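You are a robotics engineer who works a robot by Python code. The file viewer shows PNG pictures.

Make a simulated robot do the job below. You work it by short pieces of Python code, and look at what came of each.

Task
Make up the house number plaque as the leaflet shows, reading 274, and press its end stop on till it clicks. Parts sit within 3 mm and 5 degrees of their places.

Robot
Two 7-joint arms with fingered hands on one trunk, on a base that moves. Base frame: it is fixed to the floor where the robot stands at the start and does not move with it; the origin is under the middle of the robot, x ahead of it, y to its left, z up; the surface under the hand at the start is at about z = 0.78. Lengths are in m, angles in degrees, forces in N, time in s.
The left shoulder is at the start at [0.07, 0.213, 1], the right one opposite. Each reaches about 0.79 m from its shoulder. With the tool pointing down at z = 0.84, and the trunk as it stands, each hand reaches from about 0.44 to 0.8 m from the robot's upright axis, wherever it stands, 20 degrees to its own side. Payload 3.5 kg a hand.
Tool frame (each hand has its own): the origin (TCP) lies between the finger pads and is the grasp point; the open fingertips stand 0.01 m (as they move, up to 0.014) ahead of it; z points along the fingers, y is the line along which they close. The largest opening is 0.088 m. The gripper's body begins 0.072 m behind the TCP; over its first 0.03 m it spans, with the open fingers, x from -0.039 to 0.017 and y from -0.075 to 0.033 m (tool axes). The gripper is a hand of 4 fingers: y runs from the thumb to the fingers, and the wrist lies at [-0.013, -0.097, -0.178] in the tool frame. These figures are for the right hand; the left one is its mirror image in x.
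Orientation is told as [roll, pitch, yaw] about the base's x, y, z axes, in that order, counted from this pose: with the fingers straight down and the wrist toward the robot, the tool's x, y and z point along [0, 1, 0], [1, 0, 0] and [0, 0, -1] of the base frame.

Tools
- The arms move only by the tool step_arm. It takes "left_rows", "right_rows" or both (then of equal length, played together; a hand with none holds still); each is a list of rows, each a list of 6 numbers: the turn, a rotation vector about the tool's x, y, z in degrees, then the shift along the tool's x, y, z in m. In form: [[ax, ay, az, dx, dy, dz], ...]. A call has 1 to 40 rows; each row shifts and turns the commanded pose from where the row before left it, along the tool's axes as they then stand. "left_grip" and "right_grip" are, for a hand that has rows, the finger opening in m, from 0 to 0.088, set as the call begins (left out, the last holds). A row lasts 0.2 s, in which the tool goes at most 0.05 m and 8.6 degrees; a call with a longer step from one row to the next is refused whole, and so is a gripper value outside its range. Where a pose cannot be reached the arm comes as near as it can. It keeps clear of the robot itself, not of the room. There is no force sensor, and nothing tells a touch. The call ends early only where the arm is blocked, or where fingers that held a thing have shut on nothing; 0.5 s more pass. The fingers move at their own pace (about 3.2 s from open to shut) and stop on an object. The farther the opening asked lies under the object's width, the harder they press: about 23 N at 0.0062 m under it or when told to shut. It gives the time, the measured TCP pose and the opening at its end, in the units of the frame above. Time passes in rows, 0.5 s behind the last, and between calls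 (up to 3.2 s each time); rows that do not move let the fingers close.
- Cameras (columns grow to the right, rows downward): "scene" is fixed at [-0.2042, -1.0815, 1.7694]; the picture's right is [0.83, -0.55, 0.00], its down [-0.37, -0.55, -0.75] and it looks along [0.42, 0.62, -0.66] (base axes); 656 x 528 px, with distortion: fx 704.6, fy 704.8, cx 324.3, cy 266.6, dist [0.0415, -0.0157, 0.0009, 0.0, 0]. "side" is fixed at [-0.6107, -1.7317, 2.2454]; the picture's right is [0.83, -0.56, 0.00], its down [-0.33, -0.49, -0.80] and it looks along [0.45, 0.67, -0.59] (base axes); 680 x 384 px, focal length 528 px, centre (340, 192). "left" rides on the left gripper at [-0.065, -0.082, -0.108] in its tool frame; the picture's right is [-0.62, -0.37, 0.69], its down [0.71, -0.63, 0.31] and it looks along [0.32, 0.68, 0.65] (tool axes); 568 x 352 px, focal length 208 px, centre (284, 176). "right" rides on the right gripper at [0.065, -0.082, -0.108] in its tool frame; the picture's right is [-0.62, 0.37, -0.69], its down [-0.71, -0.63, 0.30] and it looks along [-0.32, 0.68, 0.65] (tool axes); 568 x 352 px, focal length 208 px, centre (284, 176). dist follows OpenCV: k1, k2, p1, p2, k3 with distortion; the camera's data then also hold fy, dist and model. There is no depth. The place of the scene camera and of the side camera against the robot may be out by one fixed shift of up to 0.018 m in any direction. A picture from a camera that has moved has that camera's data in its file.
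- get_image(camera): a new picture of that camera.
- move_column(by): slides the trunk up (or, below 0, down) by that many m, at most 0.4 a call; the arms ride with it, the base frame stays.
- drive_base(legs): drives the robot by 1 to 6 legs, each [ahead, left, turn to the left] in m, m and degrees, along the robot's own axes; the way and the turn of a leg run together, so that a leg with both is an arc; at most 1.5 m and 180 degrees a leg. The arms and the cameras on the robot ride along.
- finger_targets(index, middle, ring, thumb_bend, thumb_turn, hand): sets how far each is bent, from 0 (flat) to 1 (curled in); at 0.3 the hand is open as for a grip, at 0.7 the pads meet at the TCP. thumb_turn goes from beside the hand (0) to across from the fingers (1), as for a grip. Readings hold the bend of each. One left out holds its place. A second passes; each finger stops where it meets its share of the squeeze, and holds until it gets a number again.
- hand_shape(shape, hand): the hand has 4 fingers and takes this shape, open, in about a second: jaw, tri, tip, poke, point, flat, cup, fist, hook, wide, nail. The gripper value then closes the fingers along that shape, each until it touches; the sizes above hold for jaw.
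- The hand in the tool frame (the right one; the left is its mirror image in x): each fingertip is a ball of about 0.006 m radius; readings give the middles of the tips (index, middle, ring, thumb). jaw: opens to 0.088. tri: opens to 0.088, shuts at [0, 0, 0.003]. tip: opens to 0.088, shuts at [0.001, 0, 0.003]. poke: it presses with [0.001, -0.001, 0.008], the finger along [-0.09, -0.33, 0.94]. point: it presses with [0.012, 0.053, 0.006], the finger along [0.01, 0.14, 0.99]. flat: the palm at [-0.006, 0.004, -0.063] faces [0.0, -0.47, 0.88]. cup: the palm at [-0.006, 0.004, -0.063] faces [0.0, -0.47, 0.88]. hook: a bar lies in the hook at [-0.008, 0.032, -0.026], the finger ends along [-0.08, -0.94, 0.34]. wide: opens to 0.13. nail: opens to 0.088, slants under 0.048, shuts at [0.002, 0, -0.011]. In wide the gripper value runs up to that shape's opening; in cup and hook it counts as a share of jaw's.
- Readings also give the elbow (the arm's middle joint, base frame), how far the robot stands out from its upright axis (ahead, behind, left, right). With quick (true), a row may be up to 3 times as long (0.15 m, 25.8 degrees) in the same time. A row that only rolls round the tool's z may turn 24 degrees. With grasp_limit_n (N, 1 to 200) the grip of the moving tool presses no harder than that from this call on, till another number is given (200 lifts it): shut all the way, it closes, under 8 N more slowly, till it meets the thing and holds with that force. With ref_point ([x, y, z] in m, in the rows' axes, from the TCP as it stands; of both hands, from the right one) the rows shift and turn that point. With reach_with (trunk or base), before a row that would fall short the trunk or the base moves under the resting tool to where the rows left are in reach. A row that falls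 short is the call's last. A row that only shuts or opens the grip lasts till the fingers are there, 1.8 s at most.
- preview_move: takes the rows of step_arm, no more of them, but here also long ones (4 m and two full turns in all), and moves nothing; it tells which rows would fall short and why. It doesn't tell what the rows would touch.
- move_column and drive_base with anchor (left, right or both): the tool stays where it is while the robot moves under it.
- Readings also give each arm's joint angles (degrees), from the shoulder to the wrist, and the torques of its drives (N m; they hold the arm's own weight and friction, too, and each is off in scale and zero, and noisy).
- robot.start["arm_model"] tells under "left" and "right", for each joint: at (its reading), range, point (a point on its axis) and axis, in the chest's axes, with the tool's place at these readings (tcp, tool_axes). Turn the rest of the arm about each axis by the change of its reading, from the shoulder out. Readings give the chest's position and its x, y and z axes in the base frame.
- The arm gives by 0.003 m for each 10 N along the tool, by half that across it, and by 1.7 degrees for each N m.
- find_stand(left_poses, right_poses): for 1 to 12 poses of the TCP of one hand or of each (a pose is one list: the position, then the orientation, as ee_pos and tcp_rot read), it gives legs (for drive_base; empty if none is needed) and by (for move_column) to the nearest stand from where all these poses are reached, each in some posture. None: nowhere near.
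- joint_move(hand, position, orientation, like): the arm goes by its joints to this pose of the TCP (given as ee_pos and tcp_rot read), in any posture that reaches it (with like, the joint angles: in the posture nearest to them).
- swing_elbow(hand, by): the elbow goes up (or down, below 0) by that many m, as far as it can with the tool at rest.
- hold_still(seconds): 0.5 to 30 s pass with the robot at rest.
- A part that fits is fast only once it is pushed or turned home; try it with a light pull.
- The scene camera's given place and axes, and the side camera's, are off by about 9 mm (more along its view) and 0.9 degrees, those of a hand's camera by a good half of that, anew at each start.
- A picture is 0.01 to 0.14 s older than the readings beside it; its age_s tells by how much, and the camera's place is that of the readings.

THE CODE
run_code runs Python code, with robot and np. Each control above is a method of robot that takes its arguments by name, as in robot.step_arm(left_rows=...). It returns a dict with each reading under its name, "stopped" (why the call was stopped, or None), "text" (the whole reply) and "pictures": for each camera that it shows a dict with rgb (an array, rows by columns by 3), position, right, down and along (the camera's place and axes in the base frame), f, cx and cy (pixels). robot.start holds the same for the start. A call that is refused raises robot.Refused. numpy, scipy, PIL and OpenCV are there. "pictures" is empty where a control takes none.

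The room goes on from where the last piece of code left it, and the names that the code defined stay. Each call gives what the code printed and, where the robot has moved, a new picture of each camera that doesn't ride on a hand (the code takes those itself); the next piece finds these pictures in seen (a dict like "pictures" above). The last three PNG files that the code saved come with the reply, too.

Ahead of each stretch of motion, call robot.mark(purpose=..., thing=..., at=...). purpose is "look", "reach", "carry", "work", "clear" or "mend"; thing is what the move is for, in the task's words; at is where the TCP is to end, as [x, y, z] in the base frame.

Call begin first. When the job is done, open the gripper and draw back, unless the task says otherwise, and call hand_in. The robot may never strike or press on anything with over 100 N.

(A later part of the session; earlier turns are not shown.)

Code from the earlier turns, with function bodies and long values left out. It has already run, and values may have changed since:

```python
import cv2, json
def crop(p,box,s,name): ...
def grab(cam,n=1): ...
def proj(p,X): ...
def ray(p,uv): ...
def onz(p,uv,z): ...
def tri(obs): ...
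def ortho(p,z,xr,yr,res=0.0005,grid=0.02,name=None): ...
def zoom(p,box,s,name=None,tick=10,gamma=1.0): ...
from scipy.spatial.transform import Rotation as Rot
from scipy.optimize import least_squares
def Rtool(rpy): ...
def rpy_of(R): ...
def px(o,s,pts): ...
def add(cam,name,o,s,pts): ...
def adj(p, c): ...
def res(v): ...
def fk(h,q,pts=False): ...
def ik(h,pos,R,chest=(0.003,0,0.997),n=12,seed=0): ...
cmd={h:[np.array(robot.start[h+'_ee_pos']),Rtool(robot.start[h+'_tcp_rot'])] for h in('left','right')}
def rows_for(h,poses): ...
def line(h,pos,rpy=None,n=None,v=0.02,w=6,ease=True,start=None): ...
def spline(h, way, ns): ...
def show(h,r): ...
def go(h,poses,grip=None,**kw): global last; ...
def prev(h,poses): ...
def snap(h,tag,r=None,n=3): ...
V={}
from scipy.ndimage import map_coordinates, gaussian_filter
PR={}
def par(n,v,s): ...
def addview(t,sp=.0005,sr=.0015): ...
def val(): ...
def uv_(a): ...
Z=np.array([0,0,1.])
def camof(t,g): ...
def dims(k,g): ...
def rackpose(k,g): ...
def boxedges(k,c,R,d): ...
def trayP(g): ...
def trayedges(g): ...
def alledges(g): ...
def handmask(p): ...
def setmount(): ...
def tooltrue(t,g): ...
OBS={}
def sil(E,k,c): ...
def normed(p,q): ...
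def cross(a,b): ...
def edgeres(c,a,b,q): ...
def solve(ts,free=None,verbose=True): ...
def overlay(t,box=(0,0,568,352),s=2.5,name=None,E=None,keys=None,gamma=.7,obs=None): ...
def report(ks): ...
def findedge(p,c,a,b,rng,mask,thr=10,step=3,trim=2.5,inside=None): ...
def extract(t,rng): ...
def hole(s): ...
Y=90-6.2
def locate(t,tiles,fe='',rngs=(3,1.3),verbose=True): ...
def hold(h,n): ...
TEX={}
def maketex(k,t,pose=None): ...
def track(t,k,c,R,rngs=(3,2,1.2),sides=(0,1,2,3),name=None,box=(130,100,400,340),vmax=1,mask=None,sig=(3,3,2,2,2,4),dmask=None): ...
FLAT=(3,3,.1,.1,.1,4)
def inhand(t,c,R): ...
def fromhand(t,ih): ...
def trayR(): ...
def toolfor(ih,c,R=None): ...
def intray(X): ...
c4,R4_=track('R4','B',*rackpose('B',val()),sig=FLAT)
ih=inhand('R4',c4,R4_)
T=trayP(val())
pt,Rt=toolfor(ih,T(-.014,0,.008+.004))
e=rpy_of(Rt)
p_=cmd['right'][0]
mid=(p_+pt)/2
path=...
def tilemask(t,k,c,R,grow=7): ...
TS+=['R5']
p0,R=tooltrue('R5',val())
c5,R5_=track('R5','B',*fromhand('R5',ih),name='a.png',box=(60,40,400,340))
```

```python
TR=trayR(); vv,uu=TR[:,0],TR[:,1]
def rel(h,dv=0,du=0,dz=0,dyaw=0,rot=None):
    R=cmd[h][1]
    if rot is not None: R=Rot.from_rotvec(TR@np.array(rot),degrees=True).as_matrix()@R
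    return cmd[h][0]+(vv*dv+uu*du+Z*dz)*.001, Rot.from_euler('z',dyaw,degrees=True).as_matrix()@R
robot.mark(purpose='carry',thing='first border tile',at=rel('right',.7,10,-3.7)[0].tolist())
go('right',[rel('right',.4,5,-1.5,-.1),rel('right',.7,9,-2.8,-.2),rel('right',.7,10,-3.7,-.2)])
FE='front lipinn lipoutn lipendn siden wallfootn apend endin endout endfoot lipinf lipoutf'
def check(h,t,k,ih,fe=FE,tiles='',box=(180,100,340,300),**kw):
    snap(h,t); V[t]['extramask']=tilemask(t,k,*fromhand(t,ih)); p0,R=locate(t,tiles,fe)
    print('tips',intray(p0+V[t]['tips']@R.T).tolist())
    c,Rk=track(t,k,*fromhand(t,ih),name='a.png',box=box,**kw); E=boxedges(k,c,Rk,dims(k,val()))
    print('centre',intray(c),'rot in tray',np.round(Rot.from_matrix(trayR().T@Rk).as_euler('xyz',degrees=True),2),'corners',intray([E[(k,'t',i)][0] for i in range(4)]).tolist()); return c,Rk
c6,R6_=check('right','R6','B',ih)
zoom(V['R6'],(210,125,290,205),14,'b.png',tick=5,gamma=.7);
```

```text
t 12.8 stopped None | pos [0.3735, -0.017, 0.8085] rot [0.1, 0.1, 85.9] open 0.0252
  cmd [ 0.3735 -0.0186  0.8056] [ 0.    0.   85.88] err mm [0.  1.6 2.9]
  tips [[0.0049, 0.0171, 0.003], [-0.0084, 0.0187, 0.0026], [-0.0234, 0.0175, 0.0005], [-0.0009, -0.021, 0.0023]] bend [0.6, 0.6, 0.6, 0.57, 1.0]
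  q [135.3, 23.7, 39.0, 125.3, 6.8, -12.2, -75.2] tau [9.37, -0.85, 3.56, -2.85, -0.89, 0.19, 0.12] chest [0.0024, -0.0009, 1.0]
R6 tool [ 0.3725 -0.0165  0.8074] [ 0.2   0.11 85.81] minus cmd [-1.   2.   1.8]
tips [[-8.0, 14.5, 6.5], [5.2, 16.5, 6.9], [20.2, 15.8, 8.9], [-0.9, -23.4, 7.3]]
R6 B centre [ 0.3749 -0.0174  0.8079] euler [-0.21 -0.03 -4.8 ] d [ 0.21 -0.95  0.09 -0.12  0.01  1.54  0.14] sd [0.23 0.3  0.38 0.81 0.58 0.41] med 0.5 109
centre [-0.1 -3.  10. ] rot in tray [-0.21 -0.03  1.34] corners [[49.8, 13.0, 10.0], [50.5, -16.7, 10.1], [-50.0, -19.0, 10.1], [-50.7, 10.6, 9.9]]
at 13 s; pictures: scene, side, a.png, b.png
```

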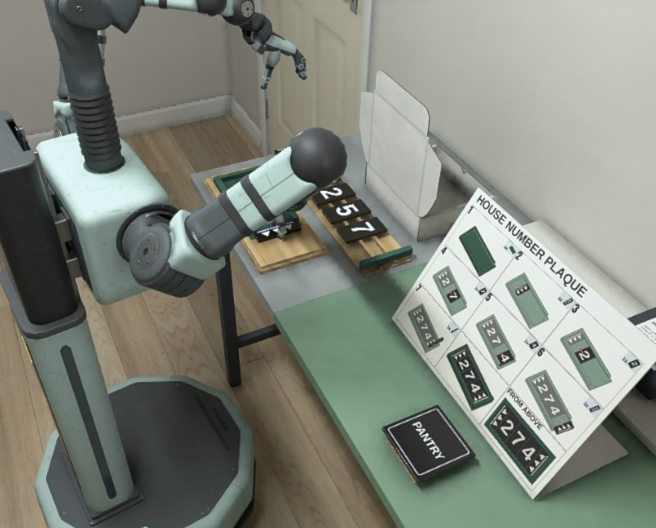

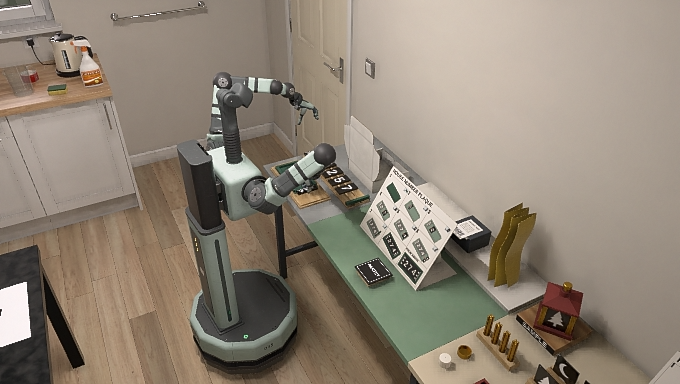

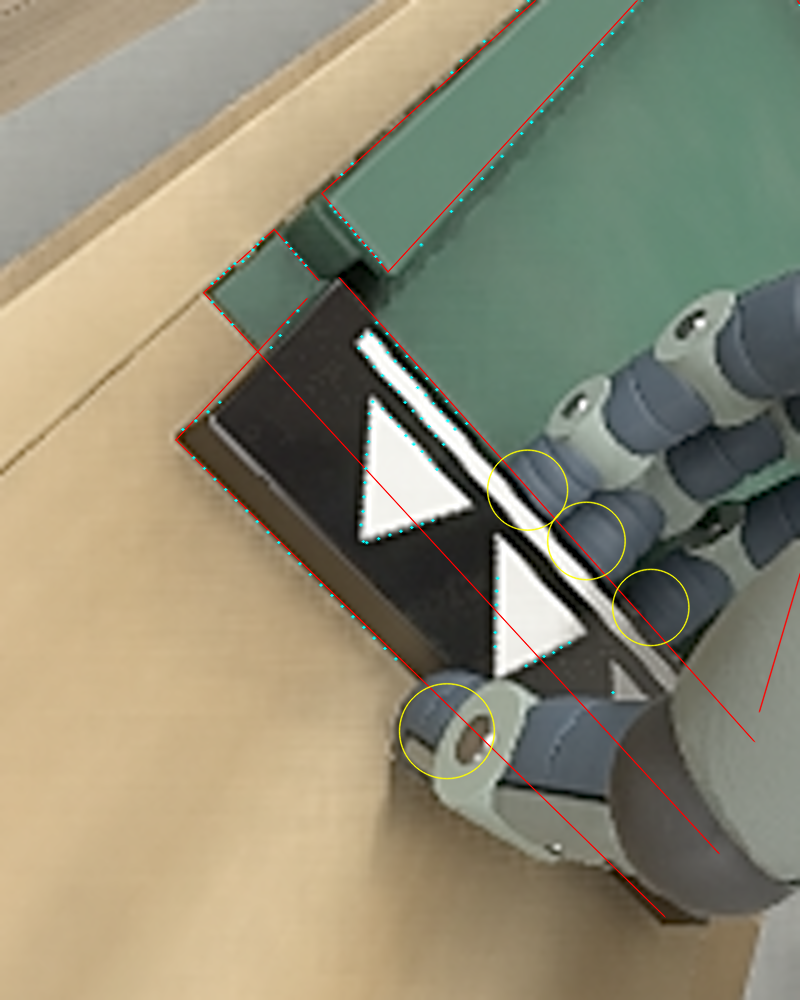

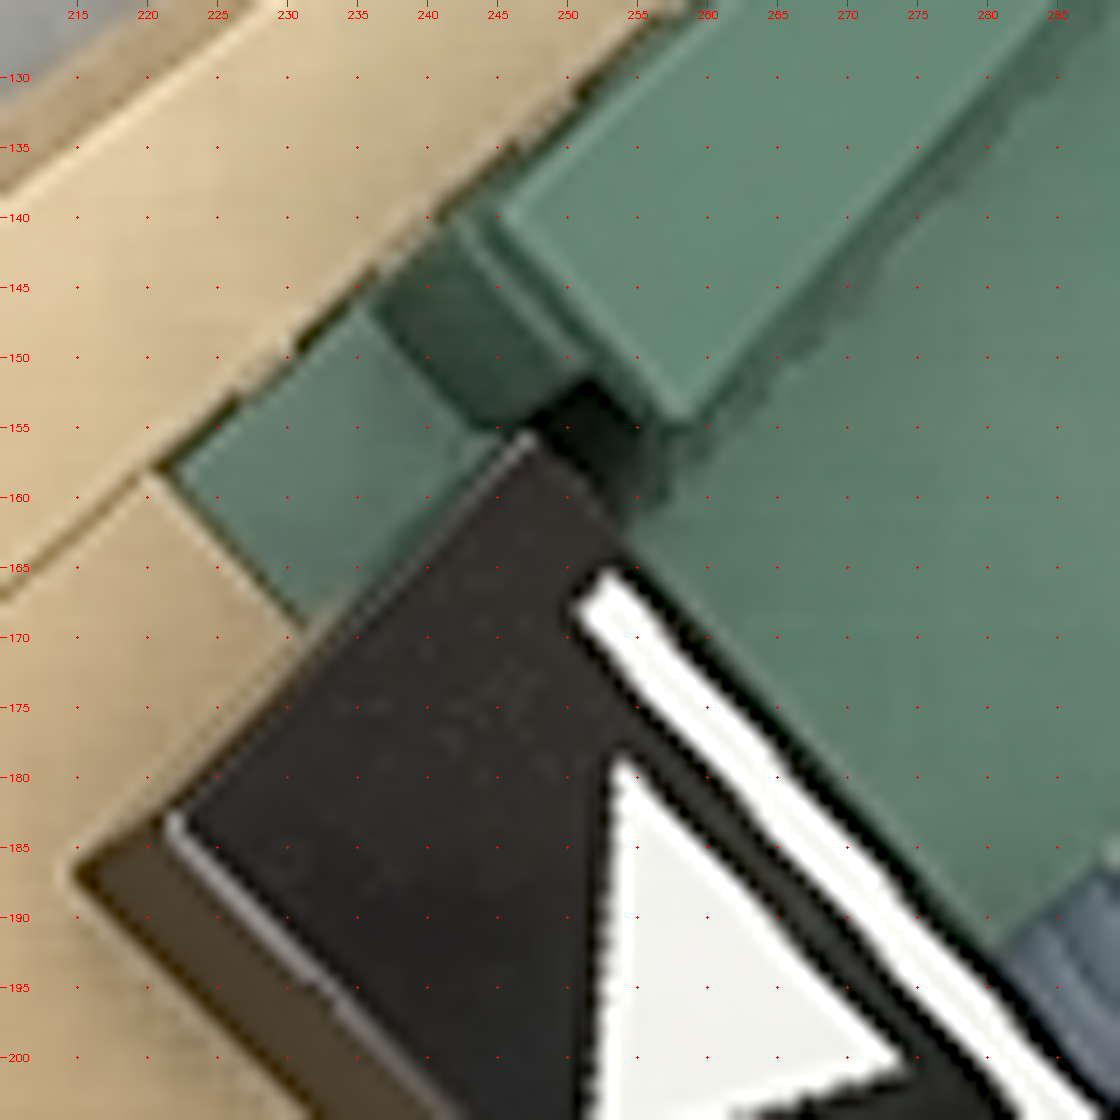

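```python
c6,R6_=check('right','R6b','B',ih)
print(V['R6']['position'],V['R6b']['position'],V['R5']['position'])
def pxtray(t,q,z=None,u=None,v=None):
    cam=camof(t,val()); o=intray(cam['position']); d=ray(cam,q)@trayR()
    i,w=(2,z) if z is not None else (1,u) if u is not None else (0,v)
    return np.round(o+d*(w-o[i])/d[i],1)
print('wall foot',pxtray('R6',(243.5,155.5),z=0),pxtray('R5',(250.5,149),z=0),'groove top corner',pxtray('R6',(251.5,150.8),u=16.3),pxtray('R5',(257.8,144.2),u=16.3),'lip corner',pxtray('R6',(258.3,154.7),z=12))
print('tile corner',pxtray('R6',(247.3,154.8),z=10),pxtray('R6',(247.3,154.8),z=8))
zoom(V['R6b'],(210,125,290,205),14,'b.png',tick=5,gamma=.7);
```

```text
R6b tool [ 0.3725 -0.0165  0.8074] [ 0.2   0.11 85.81] minus cmd [-1.   2.   1.8]
tips [[-8.0, 14.5, 6.5], [5.2, 16.5, 6.9], [20.2, 15.8, 8.9], [-1.0, -23.4, 7.3]]
R6b B centre [ 0.3748 -0.0174  0.808 ] euler [-0.32  0.04 -4.79] d [ 0.14 -1.01  0.16 -0.22  0.08  1.55  0.14] sd [0.24 0.31 0.39 0.81 0.59 0.41] med 0.46 108
centre [-0.2 -3.1 10.1] rot in tray [-0.32  0.04  1.34] corners [[49.8, 12.9, 10.0], [50.4, -16.7, 10.1], [-50.1, -19.1, 10.2], [-50.8, 10.6, 10.1]]
[ 0.3018 -0.0945  0.9169] [ 0.3018 -0.0945  0.9169] [ 0.3008 -0.1043  0.919 ]
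wall foot [-50.8  16.5   0. ] [-50.3  17.2   0. ] groove top corner [-50.5  16.3   9.7] [-50.4  16.3  10.1] lip corner [-45.6  16.6  12. ]
tile corner [-50.7  10.7  10. ] [-50.4  12.5   8. ]
at 13 s; pictures: a.png, b.png
```

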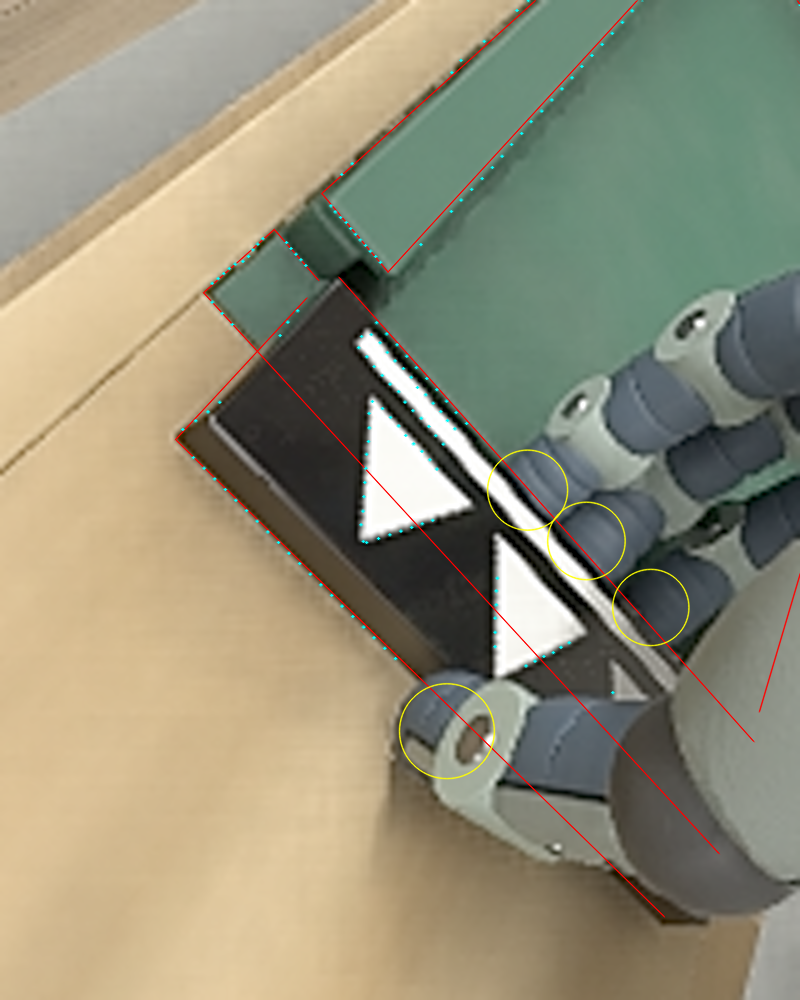

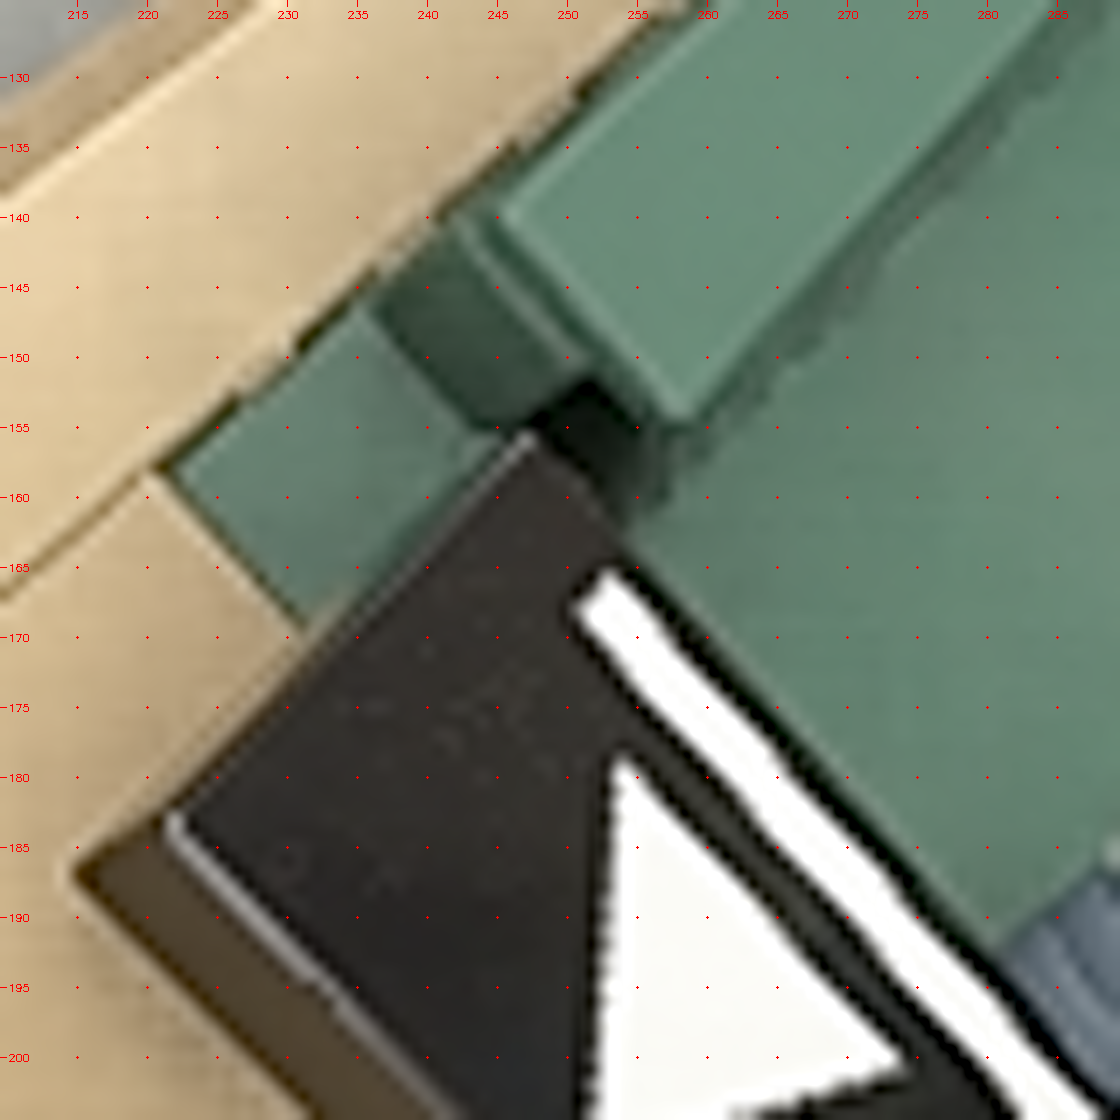

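```python
go('right',[rel('right',.5,0,1.5,-.5),rel('right',.8,0,2.0,-.9)])
go('right',hold('right',2),grip=0.035)
u_,v_=uv_(-6.1)
ih=inhand('R6b',c6-Z*(c6[2]-val()['zf']-.008),trayR())
def checkflat(h,t,k,v,u,yaw=0,fe=FE,tiles='',box=(180,100,340,300),**kw):
    c=trayP(val())(u*.001,v*.001,.008); Rk=trayR()@Rot.from_euler('z',yaw,degrees=True).as_matrix()
    if t not in V: snap(h,t)
    V[t]['extramask']=tilemask(t,k,c,Rk); p0,R=locate(t,tiles,fe)
    print('tips',intray(p0+V[t]['tips']@R.T).tolist())
    c,Rk=track(t,k,c,Rk,name='a.png',box=box,**{'sig':FLAT,**kw}); E=boxedges(k,c,Rk,dims(k,val()))
    print('centre',intray(c),'rot in tray',np.round(Rot.from_matrix(trayR().T@Rk).as_euler('xyz',degrees=True),2),'corners',intray([E[(k,'t',i)][0] for i in range(4)]).tolist()); return c,Rk
c7,R7_=checkflat('right','R7','B',.5,-3)
track('R7','B',c7,R7_)
zoom(V['R7'],(210,125,290,205),14,'b.png',tick=5,gamma=.7);
```

```text
t 13.4 stopped None | pos [0.3739, -0.0175, 0.8086] rot [-0.2, 0.1, 85.1] open 0.0251
  cmd [ 0.3743 -0.0186  0.8076] [ 0.    0.   84.98] err mm [-0.4  1.1  1. ]
  tips [[0.0049, 0.0165, 0.0038], [-0.0084, 0.0187, 0.0026], [-0.0234, 0.0175, 0.0005], [-0.0009, -0.021, 0.0023]] bend [0.6, 0.6, 0.6, 0.57, 1.0]
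  q [135.5, 23.8, 39.0, 125.7, 7.0, -11.4, -74.7] tau [10.26, -0.63, 3.23, -2.65, -0.62, 0.21, 0.14] chest [0.003, 0.0006, 1.0012]
t 14.8 stopped None | pos [0.374, -0.0173, 0.8084] rot [-0.2, 0.2, 85.1] open 0.0351
  cmd [ 0.3743 -0.0186  0.8076] [ 0.    0.   84.98] err mm [-0.3  1.3  0.8]
  tips [[0.0052, 0.0245, 0.0026], [-0.0089, 0.0228, 0.0033], [-0.0225, 0.0222, 0.0011], [0.0004, -0.0242, 0.0024]] bend [0.54, 0.55, 0.56, 0.54, 1.0]
  q [135.5, 23.7, 39.0, 125.7, 7.0, -11.3, -74.6] tau [10.07, -0.36, 3.48, -2.8, -0.93, 0.05, 0.16] chest [0.0031, 0.0004, 1.0012]
R7 tool [ 0.373  -0.017   0.8076] [-8.000e-02  2.700e-01  8.507e+01] minus cmd [-1.3  1.7 -0. ]
tips [[-7.7, 21.6, 7.0], [6.5, 20.1, 6.3], [20.1, 19.8, 8.5], [-1.9, -27.0, 7.4]]
R7 B centre [ 0.3762 -0.0174  0.8059] euler [ 0.01  0.01 -4.75] d [ 0.77 -0.01  0.03  0.01  0.01  1.39 -0.06] sd [0.1  0.19 0.1  0.1  0.1  0.32] med 0.36 97
centre [ 1.3 -2.9  8. ] rot in tray [0.01 0.01 1.39] corners [[51.2, 13.1, 8.0], [51.9, -16.5, 8.0], [-48.6, -19.0, 8.0], [-49.4, 10.7, 8.0]]
R7 B centre [ 0.3751 -0.0189  0.8075] euler [-0.26  1.1  -4.48] d [-1.16 -1.51  1.62 -0.27  1.09  0.28  0.1 ] sd [0.17 0.26 0.31 0.71 0.5  0.37] med 0.4 117
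at 15 s; pictures: scene, side, a.png, b.png
```

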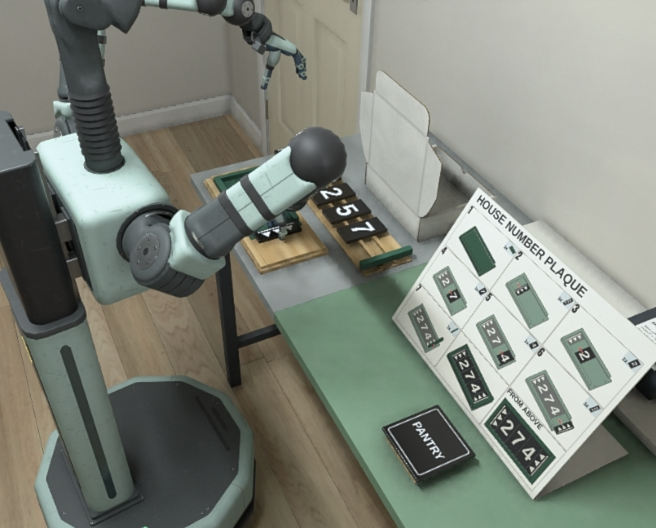

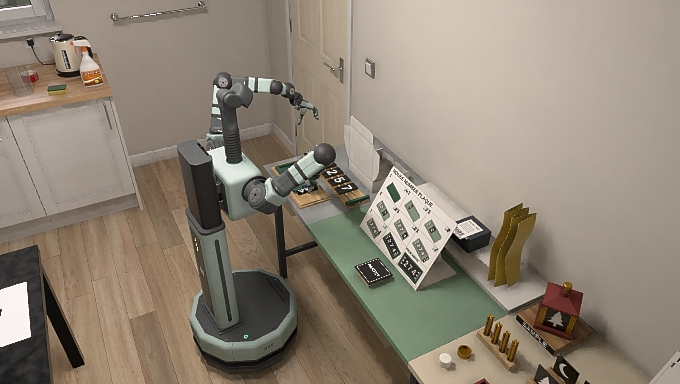

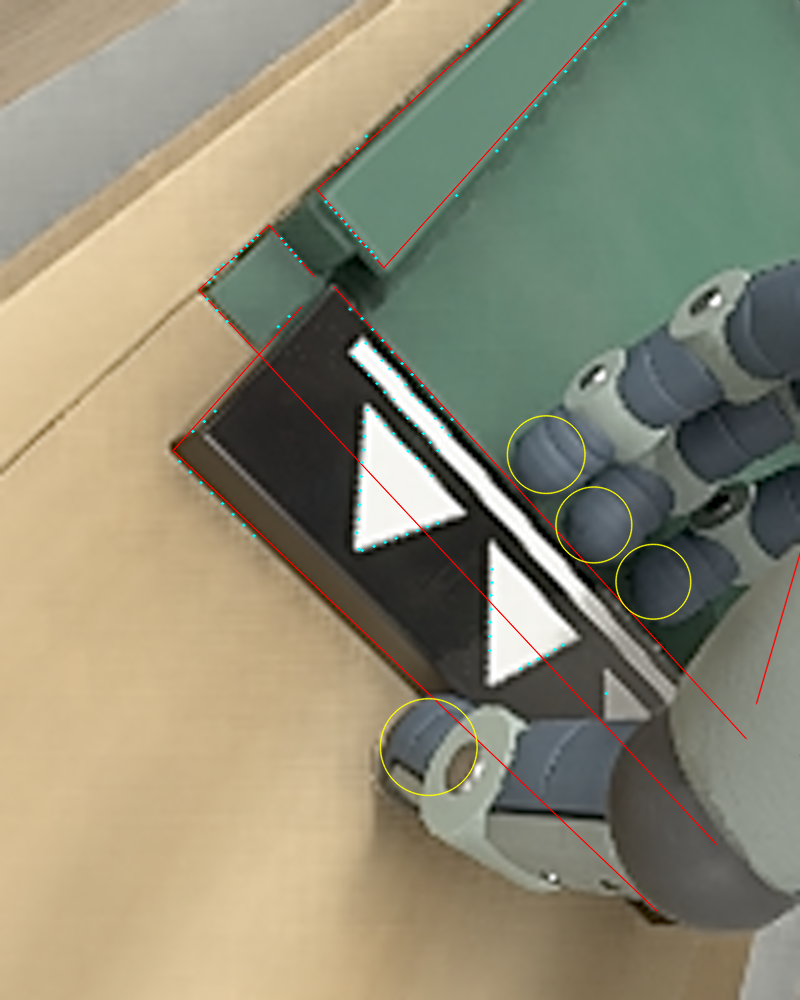

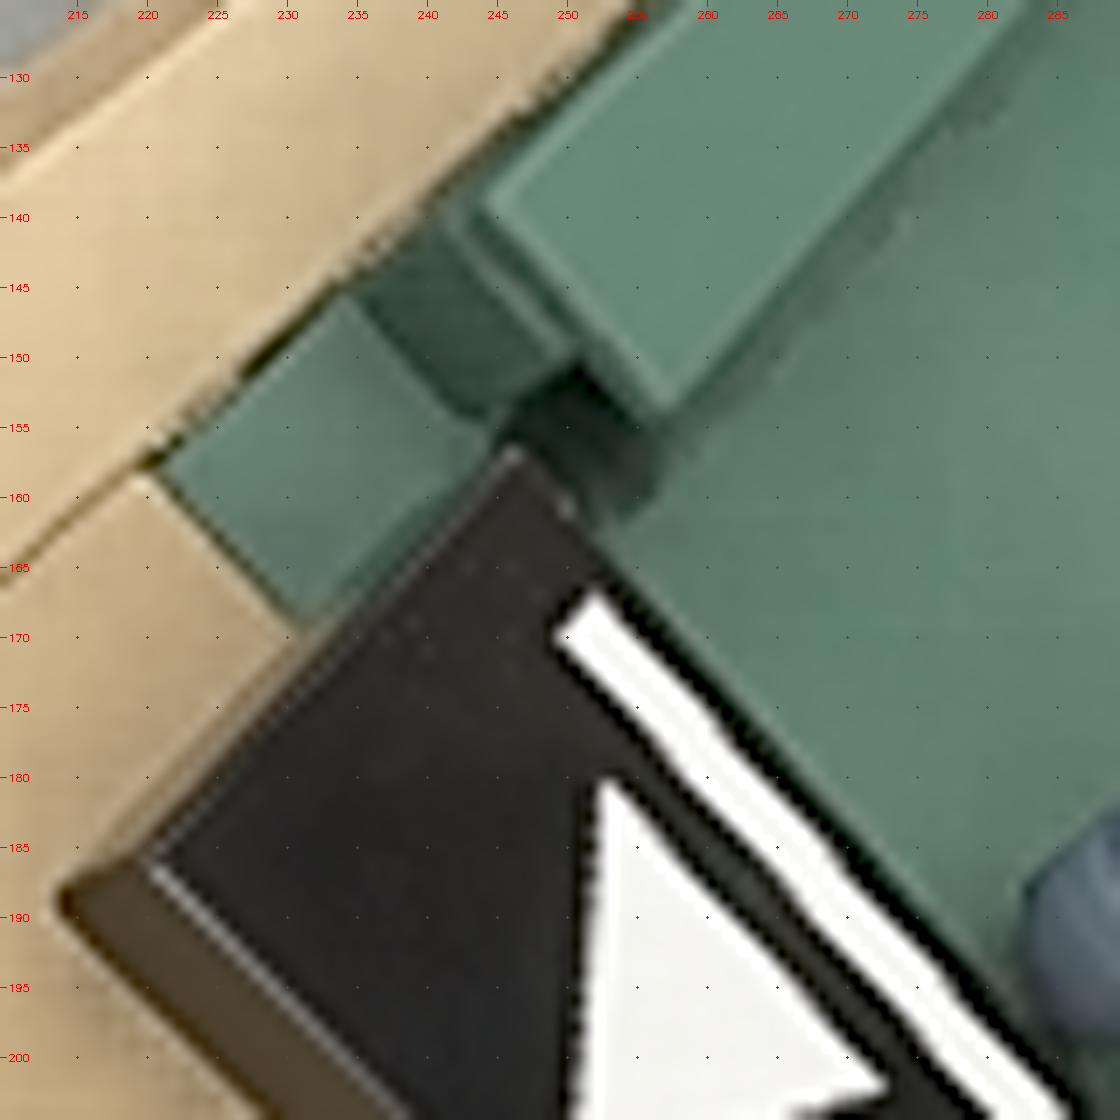

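```python
robot.mark(purpose='work',thing='first border tile',at=rel('right',1,18,.6)[0].tolist())
go('right',[rel('right',1.0,1.5,.6,-.4),rel('right',1.2,5,.6,-.8),rel('right',1.2,9,.6,-1),rel('right',1.2,13,.6,-1),rel('right',1.2,16,.6,-1)])
c8,R8_=checkflat('right','R8','B',.8,10)
zoom(V['R8'],(200,125,280,205),14,'b.png',tick=5,gamma=.7);
```

```text
t 16.3 stopped None | pos [0.3769, -0.0027, 0.8082] rot [-0.1, 0.2, 84.3] open 0.0354
  cmd [ 0.3772 -0.0029  0.8082] [ 0.    0.   83.98] err mm [-0.3  0.2 -0. ]
  tips [[0.0052, 0.0245, 0.0026], [-0.0089, 0.0228, 0.0033], [-0.0245, 0.0235, 0.0012], [0.0004, -0.0242, 0.0024]] bend [0.54, 0.55, 0.54, 0.54, 1.0]
  q [134.5, 20.9, 40.8, 123.9, 7.0, -10.5, -71.8] tau [9.7, -0.5, 3.91, -2.91, -1.02, 0.12, 0.17] chest [0.0031, 0.0004, 1.0012]
R8 tool [ 0.3765 -0.001   0.8077] [-3.000e-02  3.900e-01  8.424e+01] minus cmd [-0.6  1.8 -0.5]
tips [[-5.5, 37.8, 7.1], [8.6, 36.2, 6.4], [24.2, 37.1, 8.5], [-0.4, -10.8, 7.6]]
R8 B centre [ 0.378  -0.0022  0.8059] euler [-0.   0.  -3.3] d [ 0.88  2.29  0.04 -0.    0.    2.84 -0.03] sd [0.1  0.19 0.1  0.1  0.1  0.33] med 0.39 97
centre [ 1.4 12.4  8. ] rot in tray [-0.    0.    2.84] corners [[50.9, 29.7, 8.0], [52.4, 0.1, 8.0], [-48.1, -4.9, 8.0], [-49.5, 24.7, 8.0]]
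at 16 s; pictures: scene, side, a.png, b.png
```

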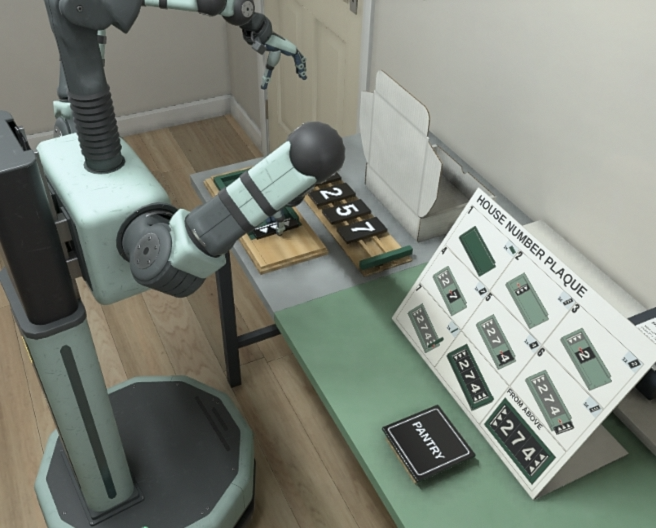

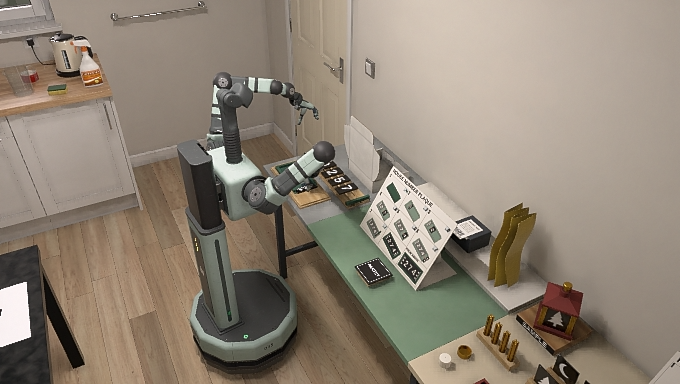

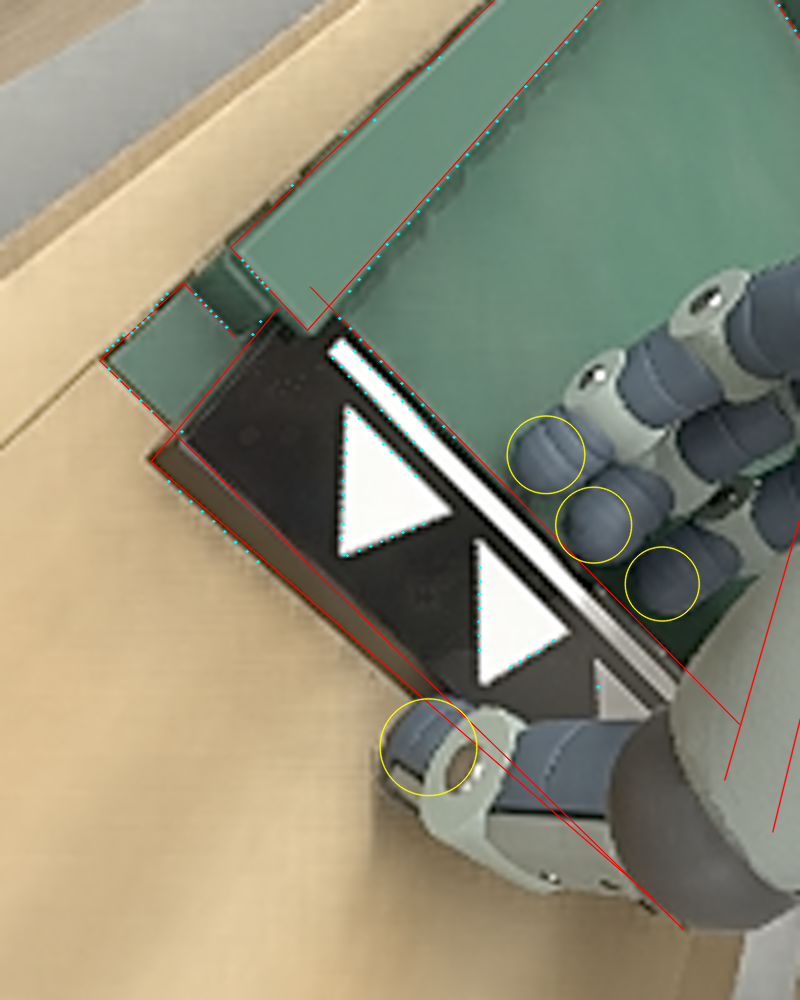

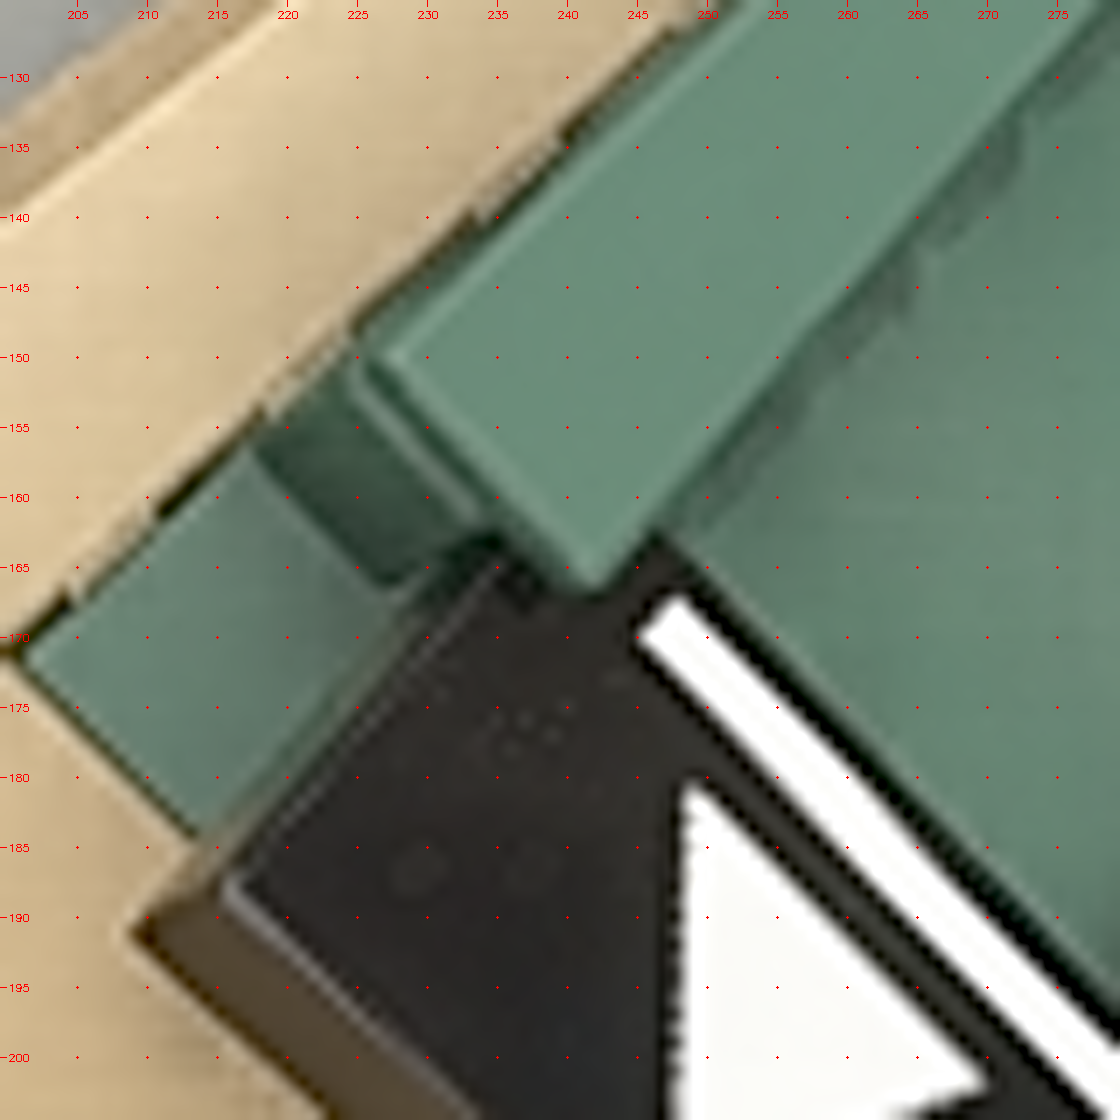

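```python
def slidepath(h,tip0,tip1,du,dv,dz,tilt,n,dvmid=0,t_open=5,t_tilt=(0.1,0.7)):
    p,R=cmd[h]; a0=p+R@tip0; out=[]
    for i in range(1,n+1):
        t=i/n; s=.25*t+.75*(3*t*t-2*t**3); k=np.clip((t-t_tilt[0])/(t_tilt[1]-t_tilt[0]),0,1); k=3*k*k-2*k**3
        Ri=Rot.from_rotvec(vv*np.radians(tilt*k)).as_matrix()@R; tip=tip0+(tip1-tip0)*min(1,i/t_open)
        a=a0+.001*(uu*du*s+vv*(np.interp(t,[0,.1,.3,1],[0,dvmid,dv,dv]))+Z*dz*min(1,4*t))
        out.append((a-Ri@tip,Ri))
    return out
path=slidepath('right',V['R8']['tips'][3],np.array([0,-.038,.002]),202.5,-1.5,.5,13,20,dvmid=-2.5)
prev('right',path); print(path[-1][0],rpy_of(path[-1][1]))
robot.mark(purpose='work',thing='first border tile',at=path[-1][0].tolist())
go('right',path,grip=0.063)
c9,R9_=checkflat('right','R9','B',.8,214,fe='lipinn lipoutn endin endout',box=(150,60,400,320))
snap('left','L1');zoom(V['L1'],(368,202,568,352),6,'b.png',gamma=.7);
```

```text
max step 1.6 0.014 20
every row is in reach
right fingertips at the last pose, as now bent (base frame): [[0.395, 0.236, 0.819], [0.409, 0.234, 0.819], [0.424, 0.233, 0.821], [0.395, 0.189, 0.809]]
[0.39822889 0.21099146 0.81682111] [-2.67482446e-02 -1.29999730e+01  8.39805124e+01]
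t 20.7 stopped None | pos [0.3967, 0.2126, 0.8167] rot [-0.1, -12.6, 83.9] open 0.0631
  cmd [0.3982 0.211  0.8168] [-3.000e-02 -1.300e+01  8.398e+01] err mm [-1.5  1.6 -0.1]
  tips [[0.0047, 0.0378, 0.0034], [-0.0092, 0.038, 0.0029], [-0.0231, 0.0374, 0.0011], [0.0007, -0.0402, 0.002]] bend [0.41, 0.41, 0.42, 0.41, 0.99]
  q [120.1, -5.4, 55.5, 96.5, 3.1, -3.8, -59.2] tau [11.88, 3.59, 4.97, -3.4, -1.4, 0.38, 0.09] chest [0.0029, 0.0003, 0.9992]
R9 tool [0.3977 0.2138 0.8173] [ -0.13 -12.72  83.89] minus cmd [-0.6  2.8  0.4]
tips [[-6.8, 266.9, 24.4], [7.1, 266.9, 24.9], [21.0, 266.0, 26.6], [-2.8, 190.5, 8.6]]
R9 B centre [0.4011 0.1981 0.8059] euler [-0.01 -0.02 -6.26] d [ 2.17 -0.25  0.04 -0.01 -0.02 -0.12 -0.07] sd [0.12 0.15 0.1  0.1  0.09 0.24] med 0.37 102
centre [  3. 214.   8.] rot in tray [-0.01 -0.02 -0.12] corners [[53.3, 228.7, 8.1], [53.2, 199.0, 8.1], [-47.3, 199.3, 8.0], [-47.3, 228.9, 8.0]]
at 21 s; pictures: scene, side, a.png, b.png
```

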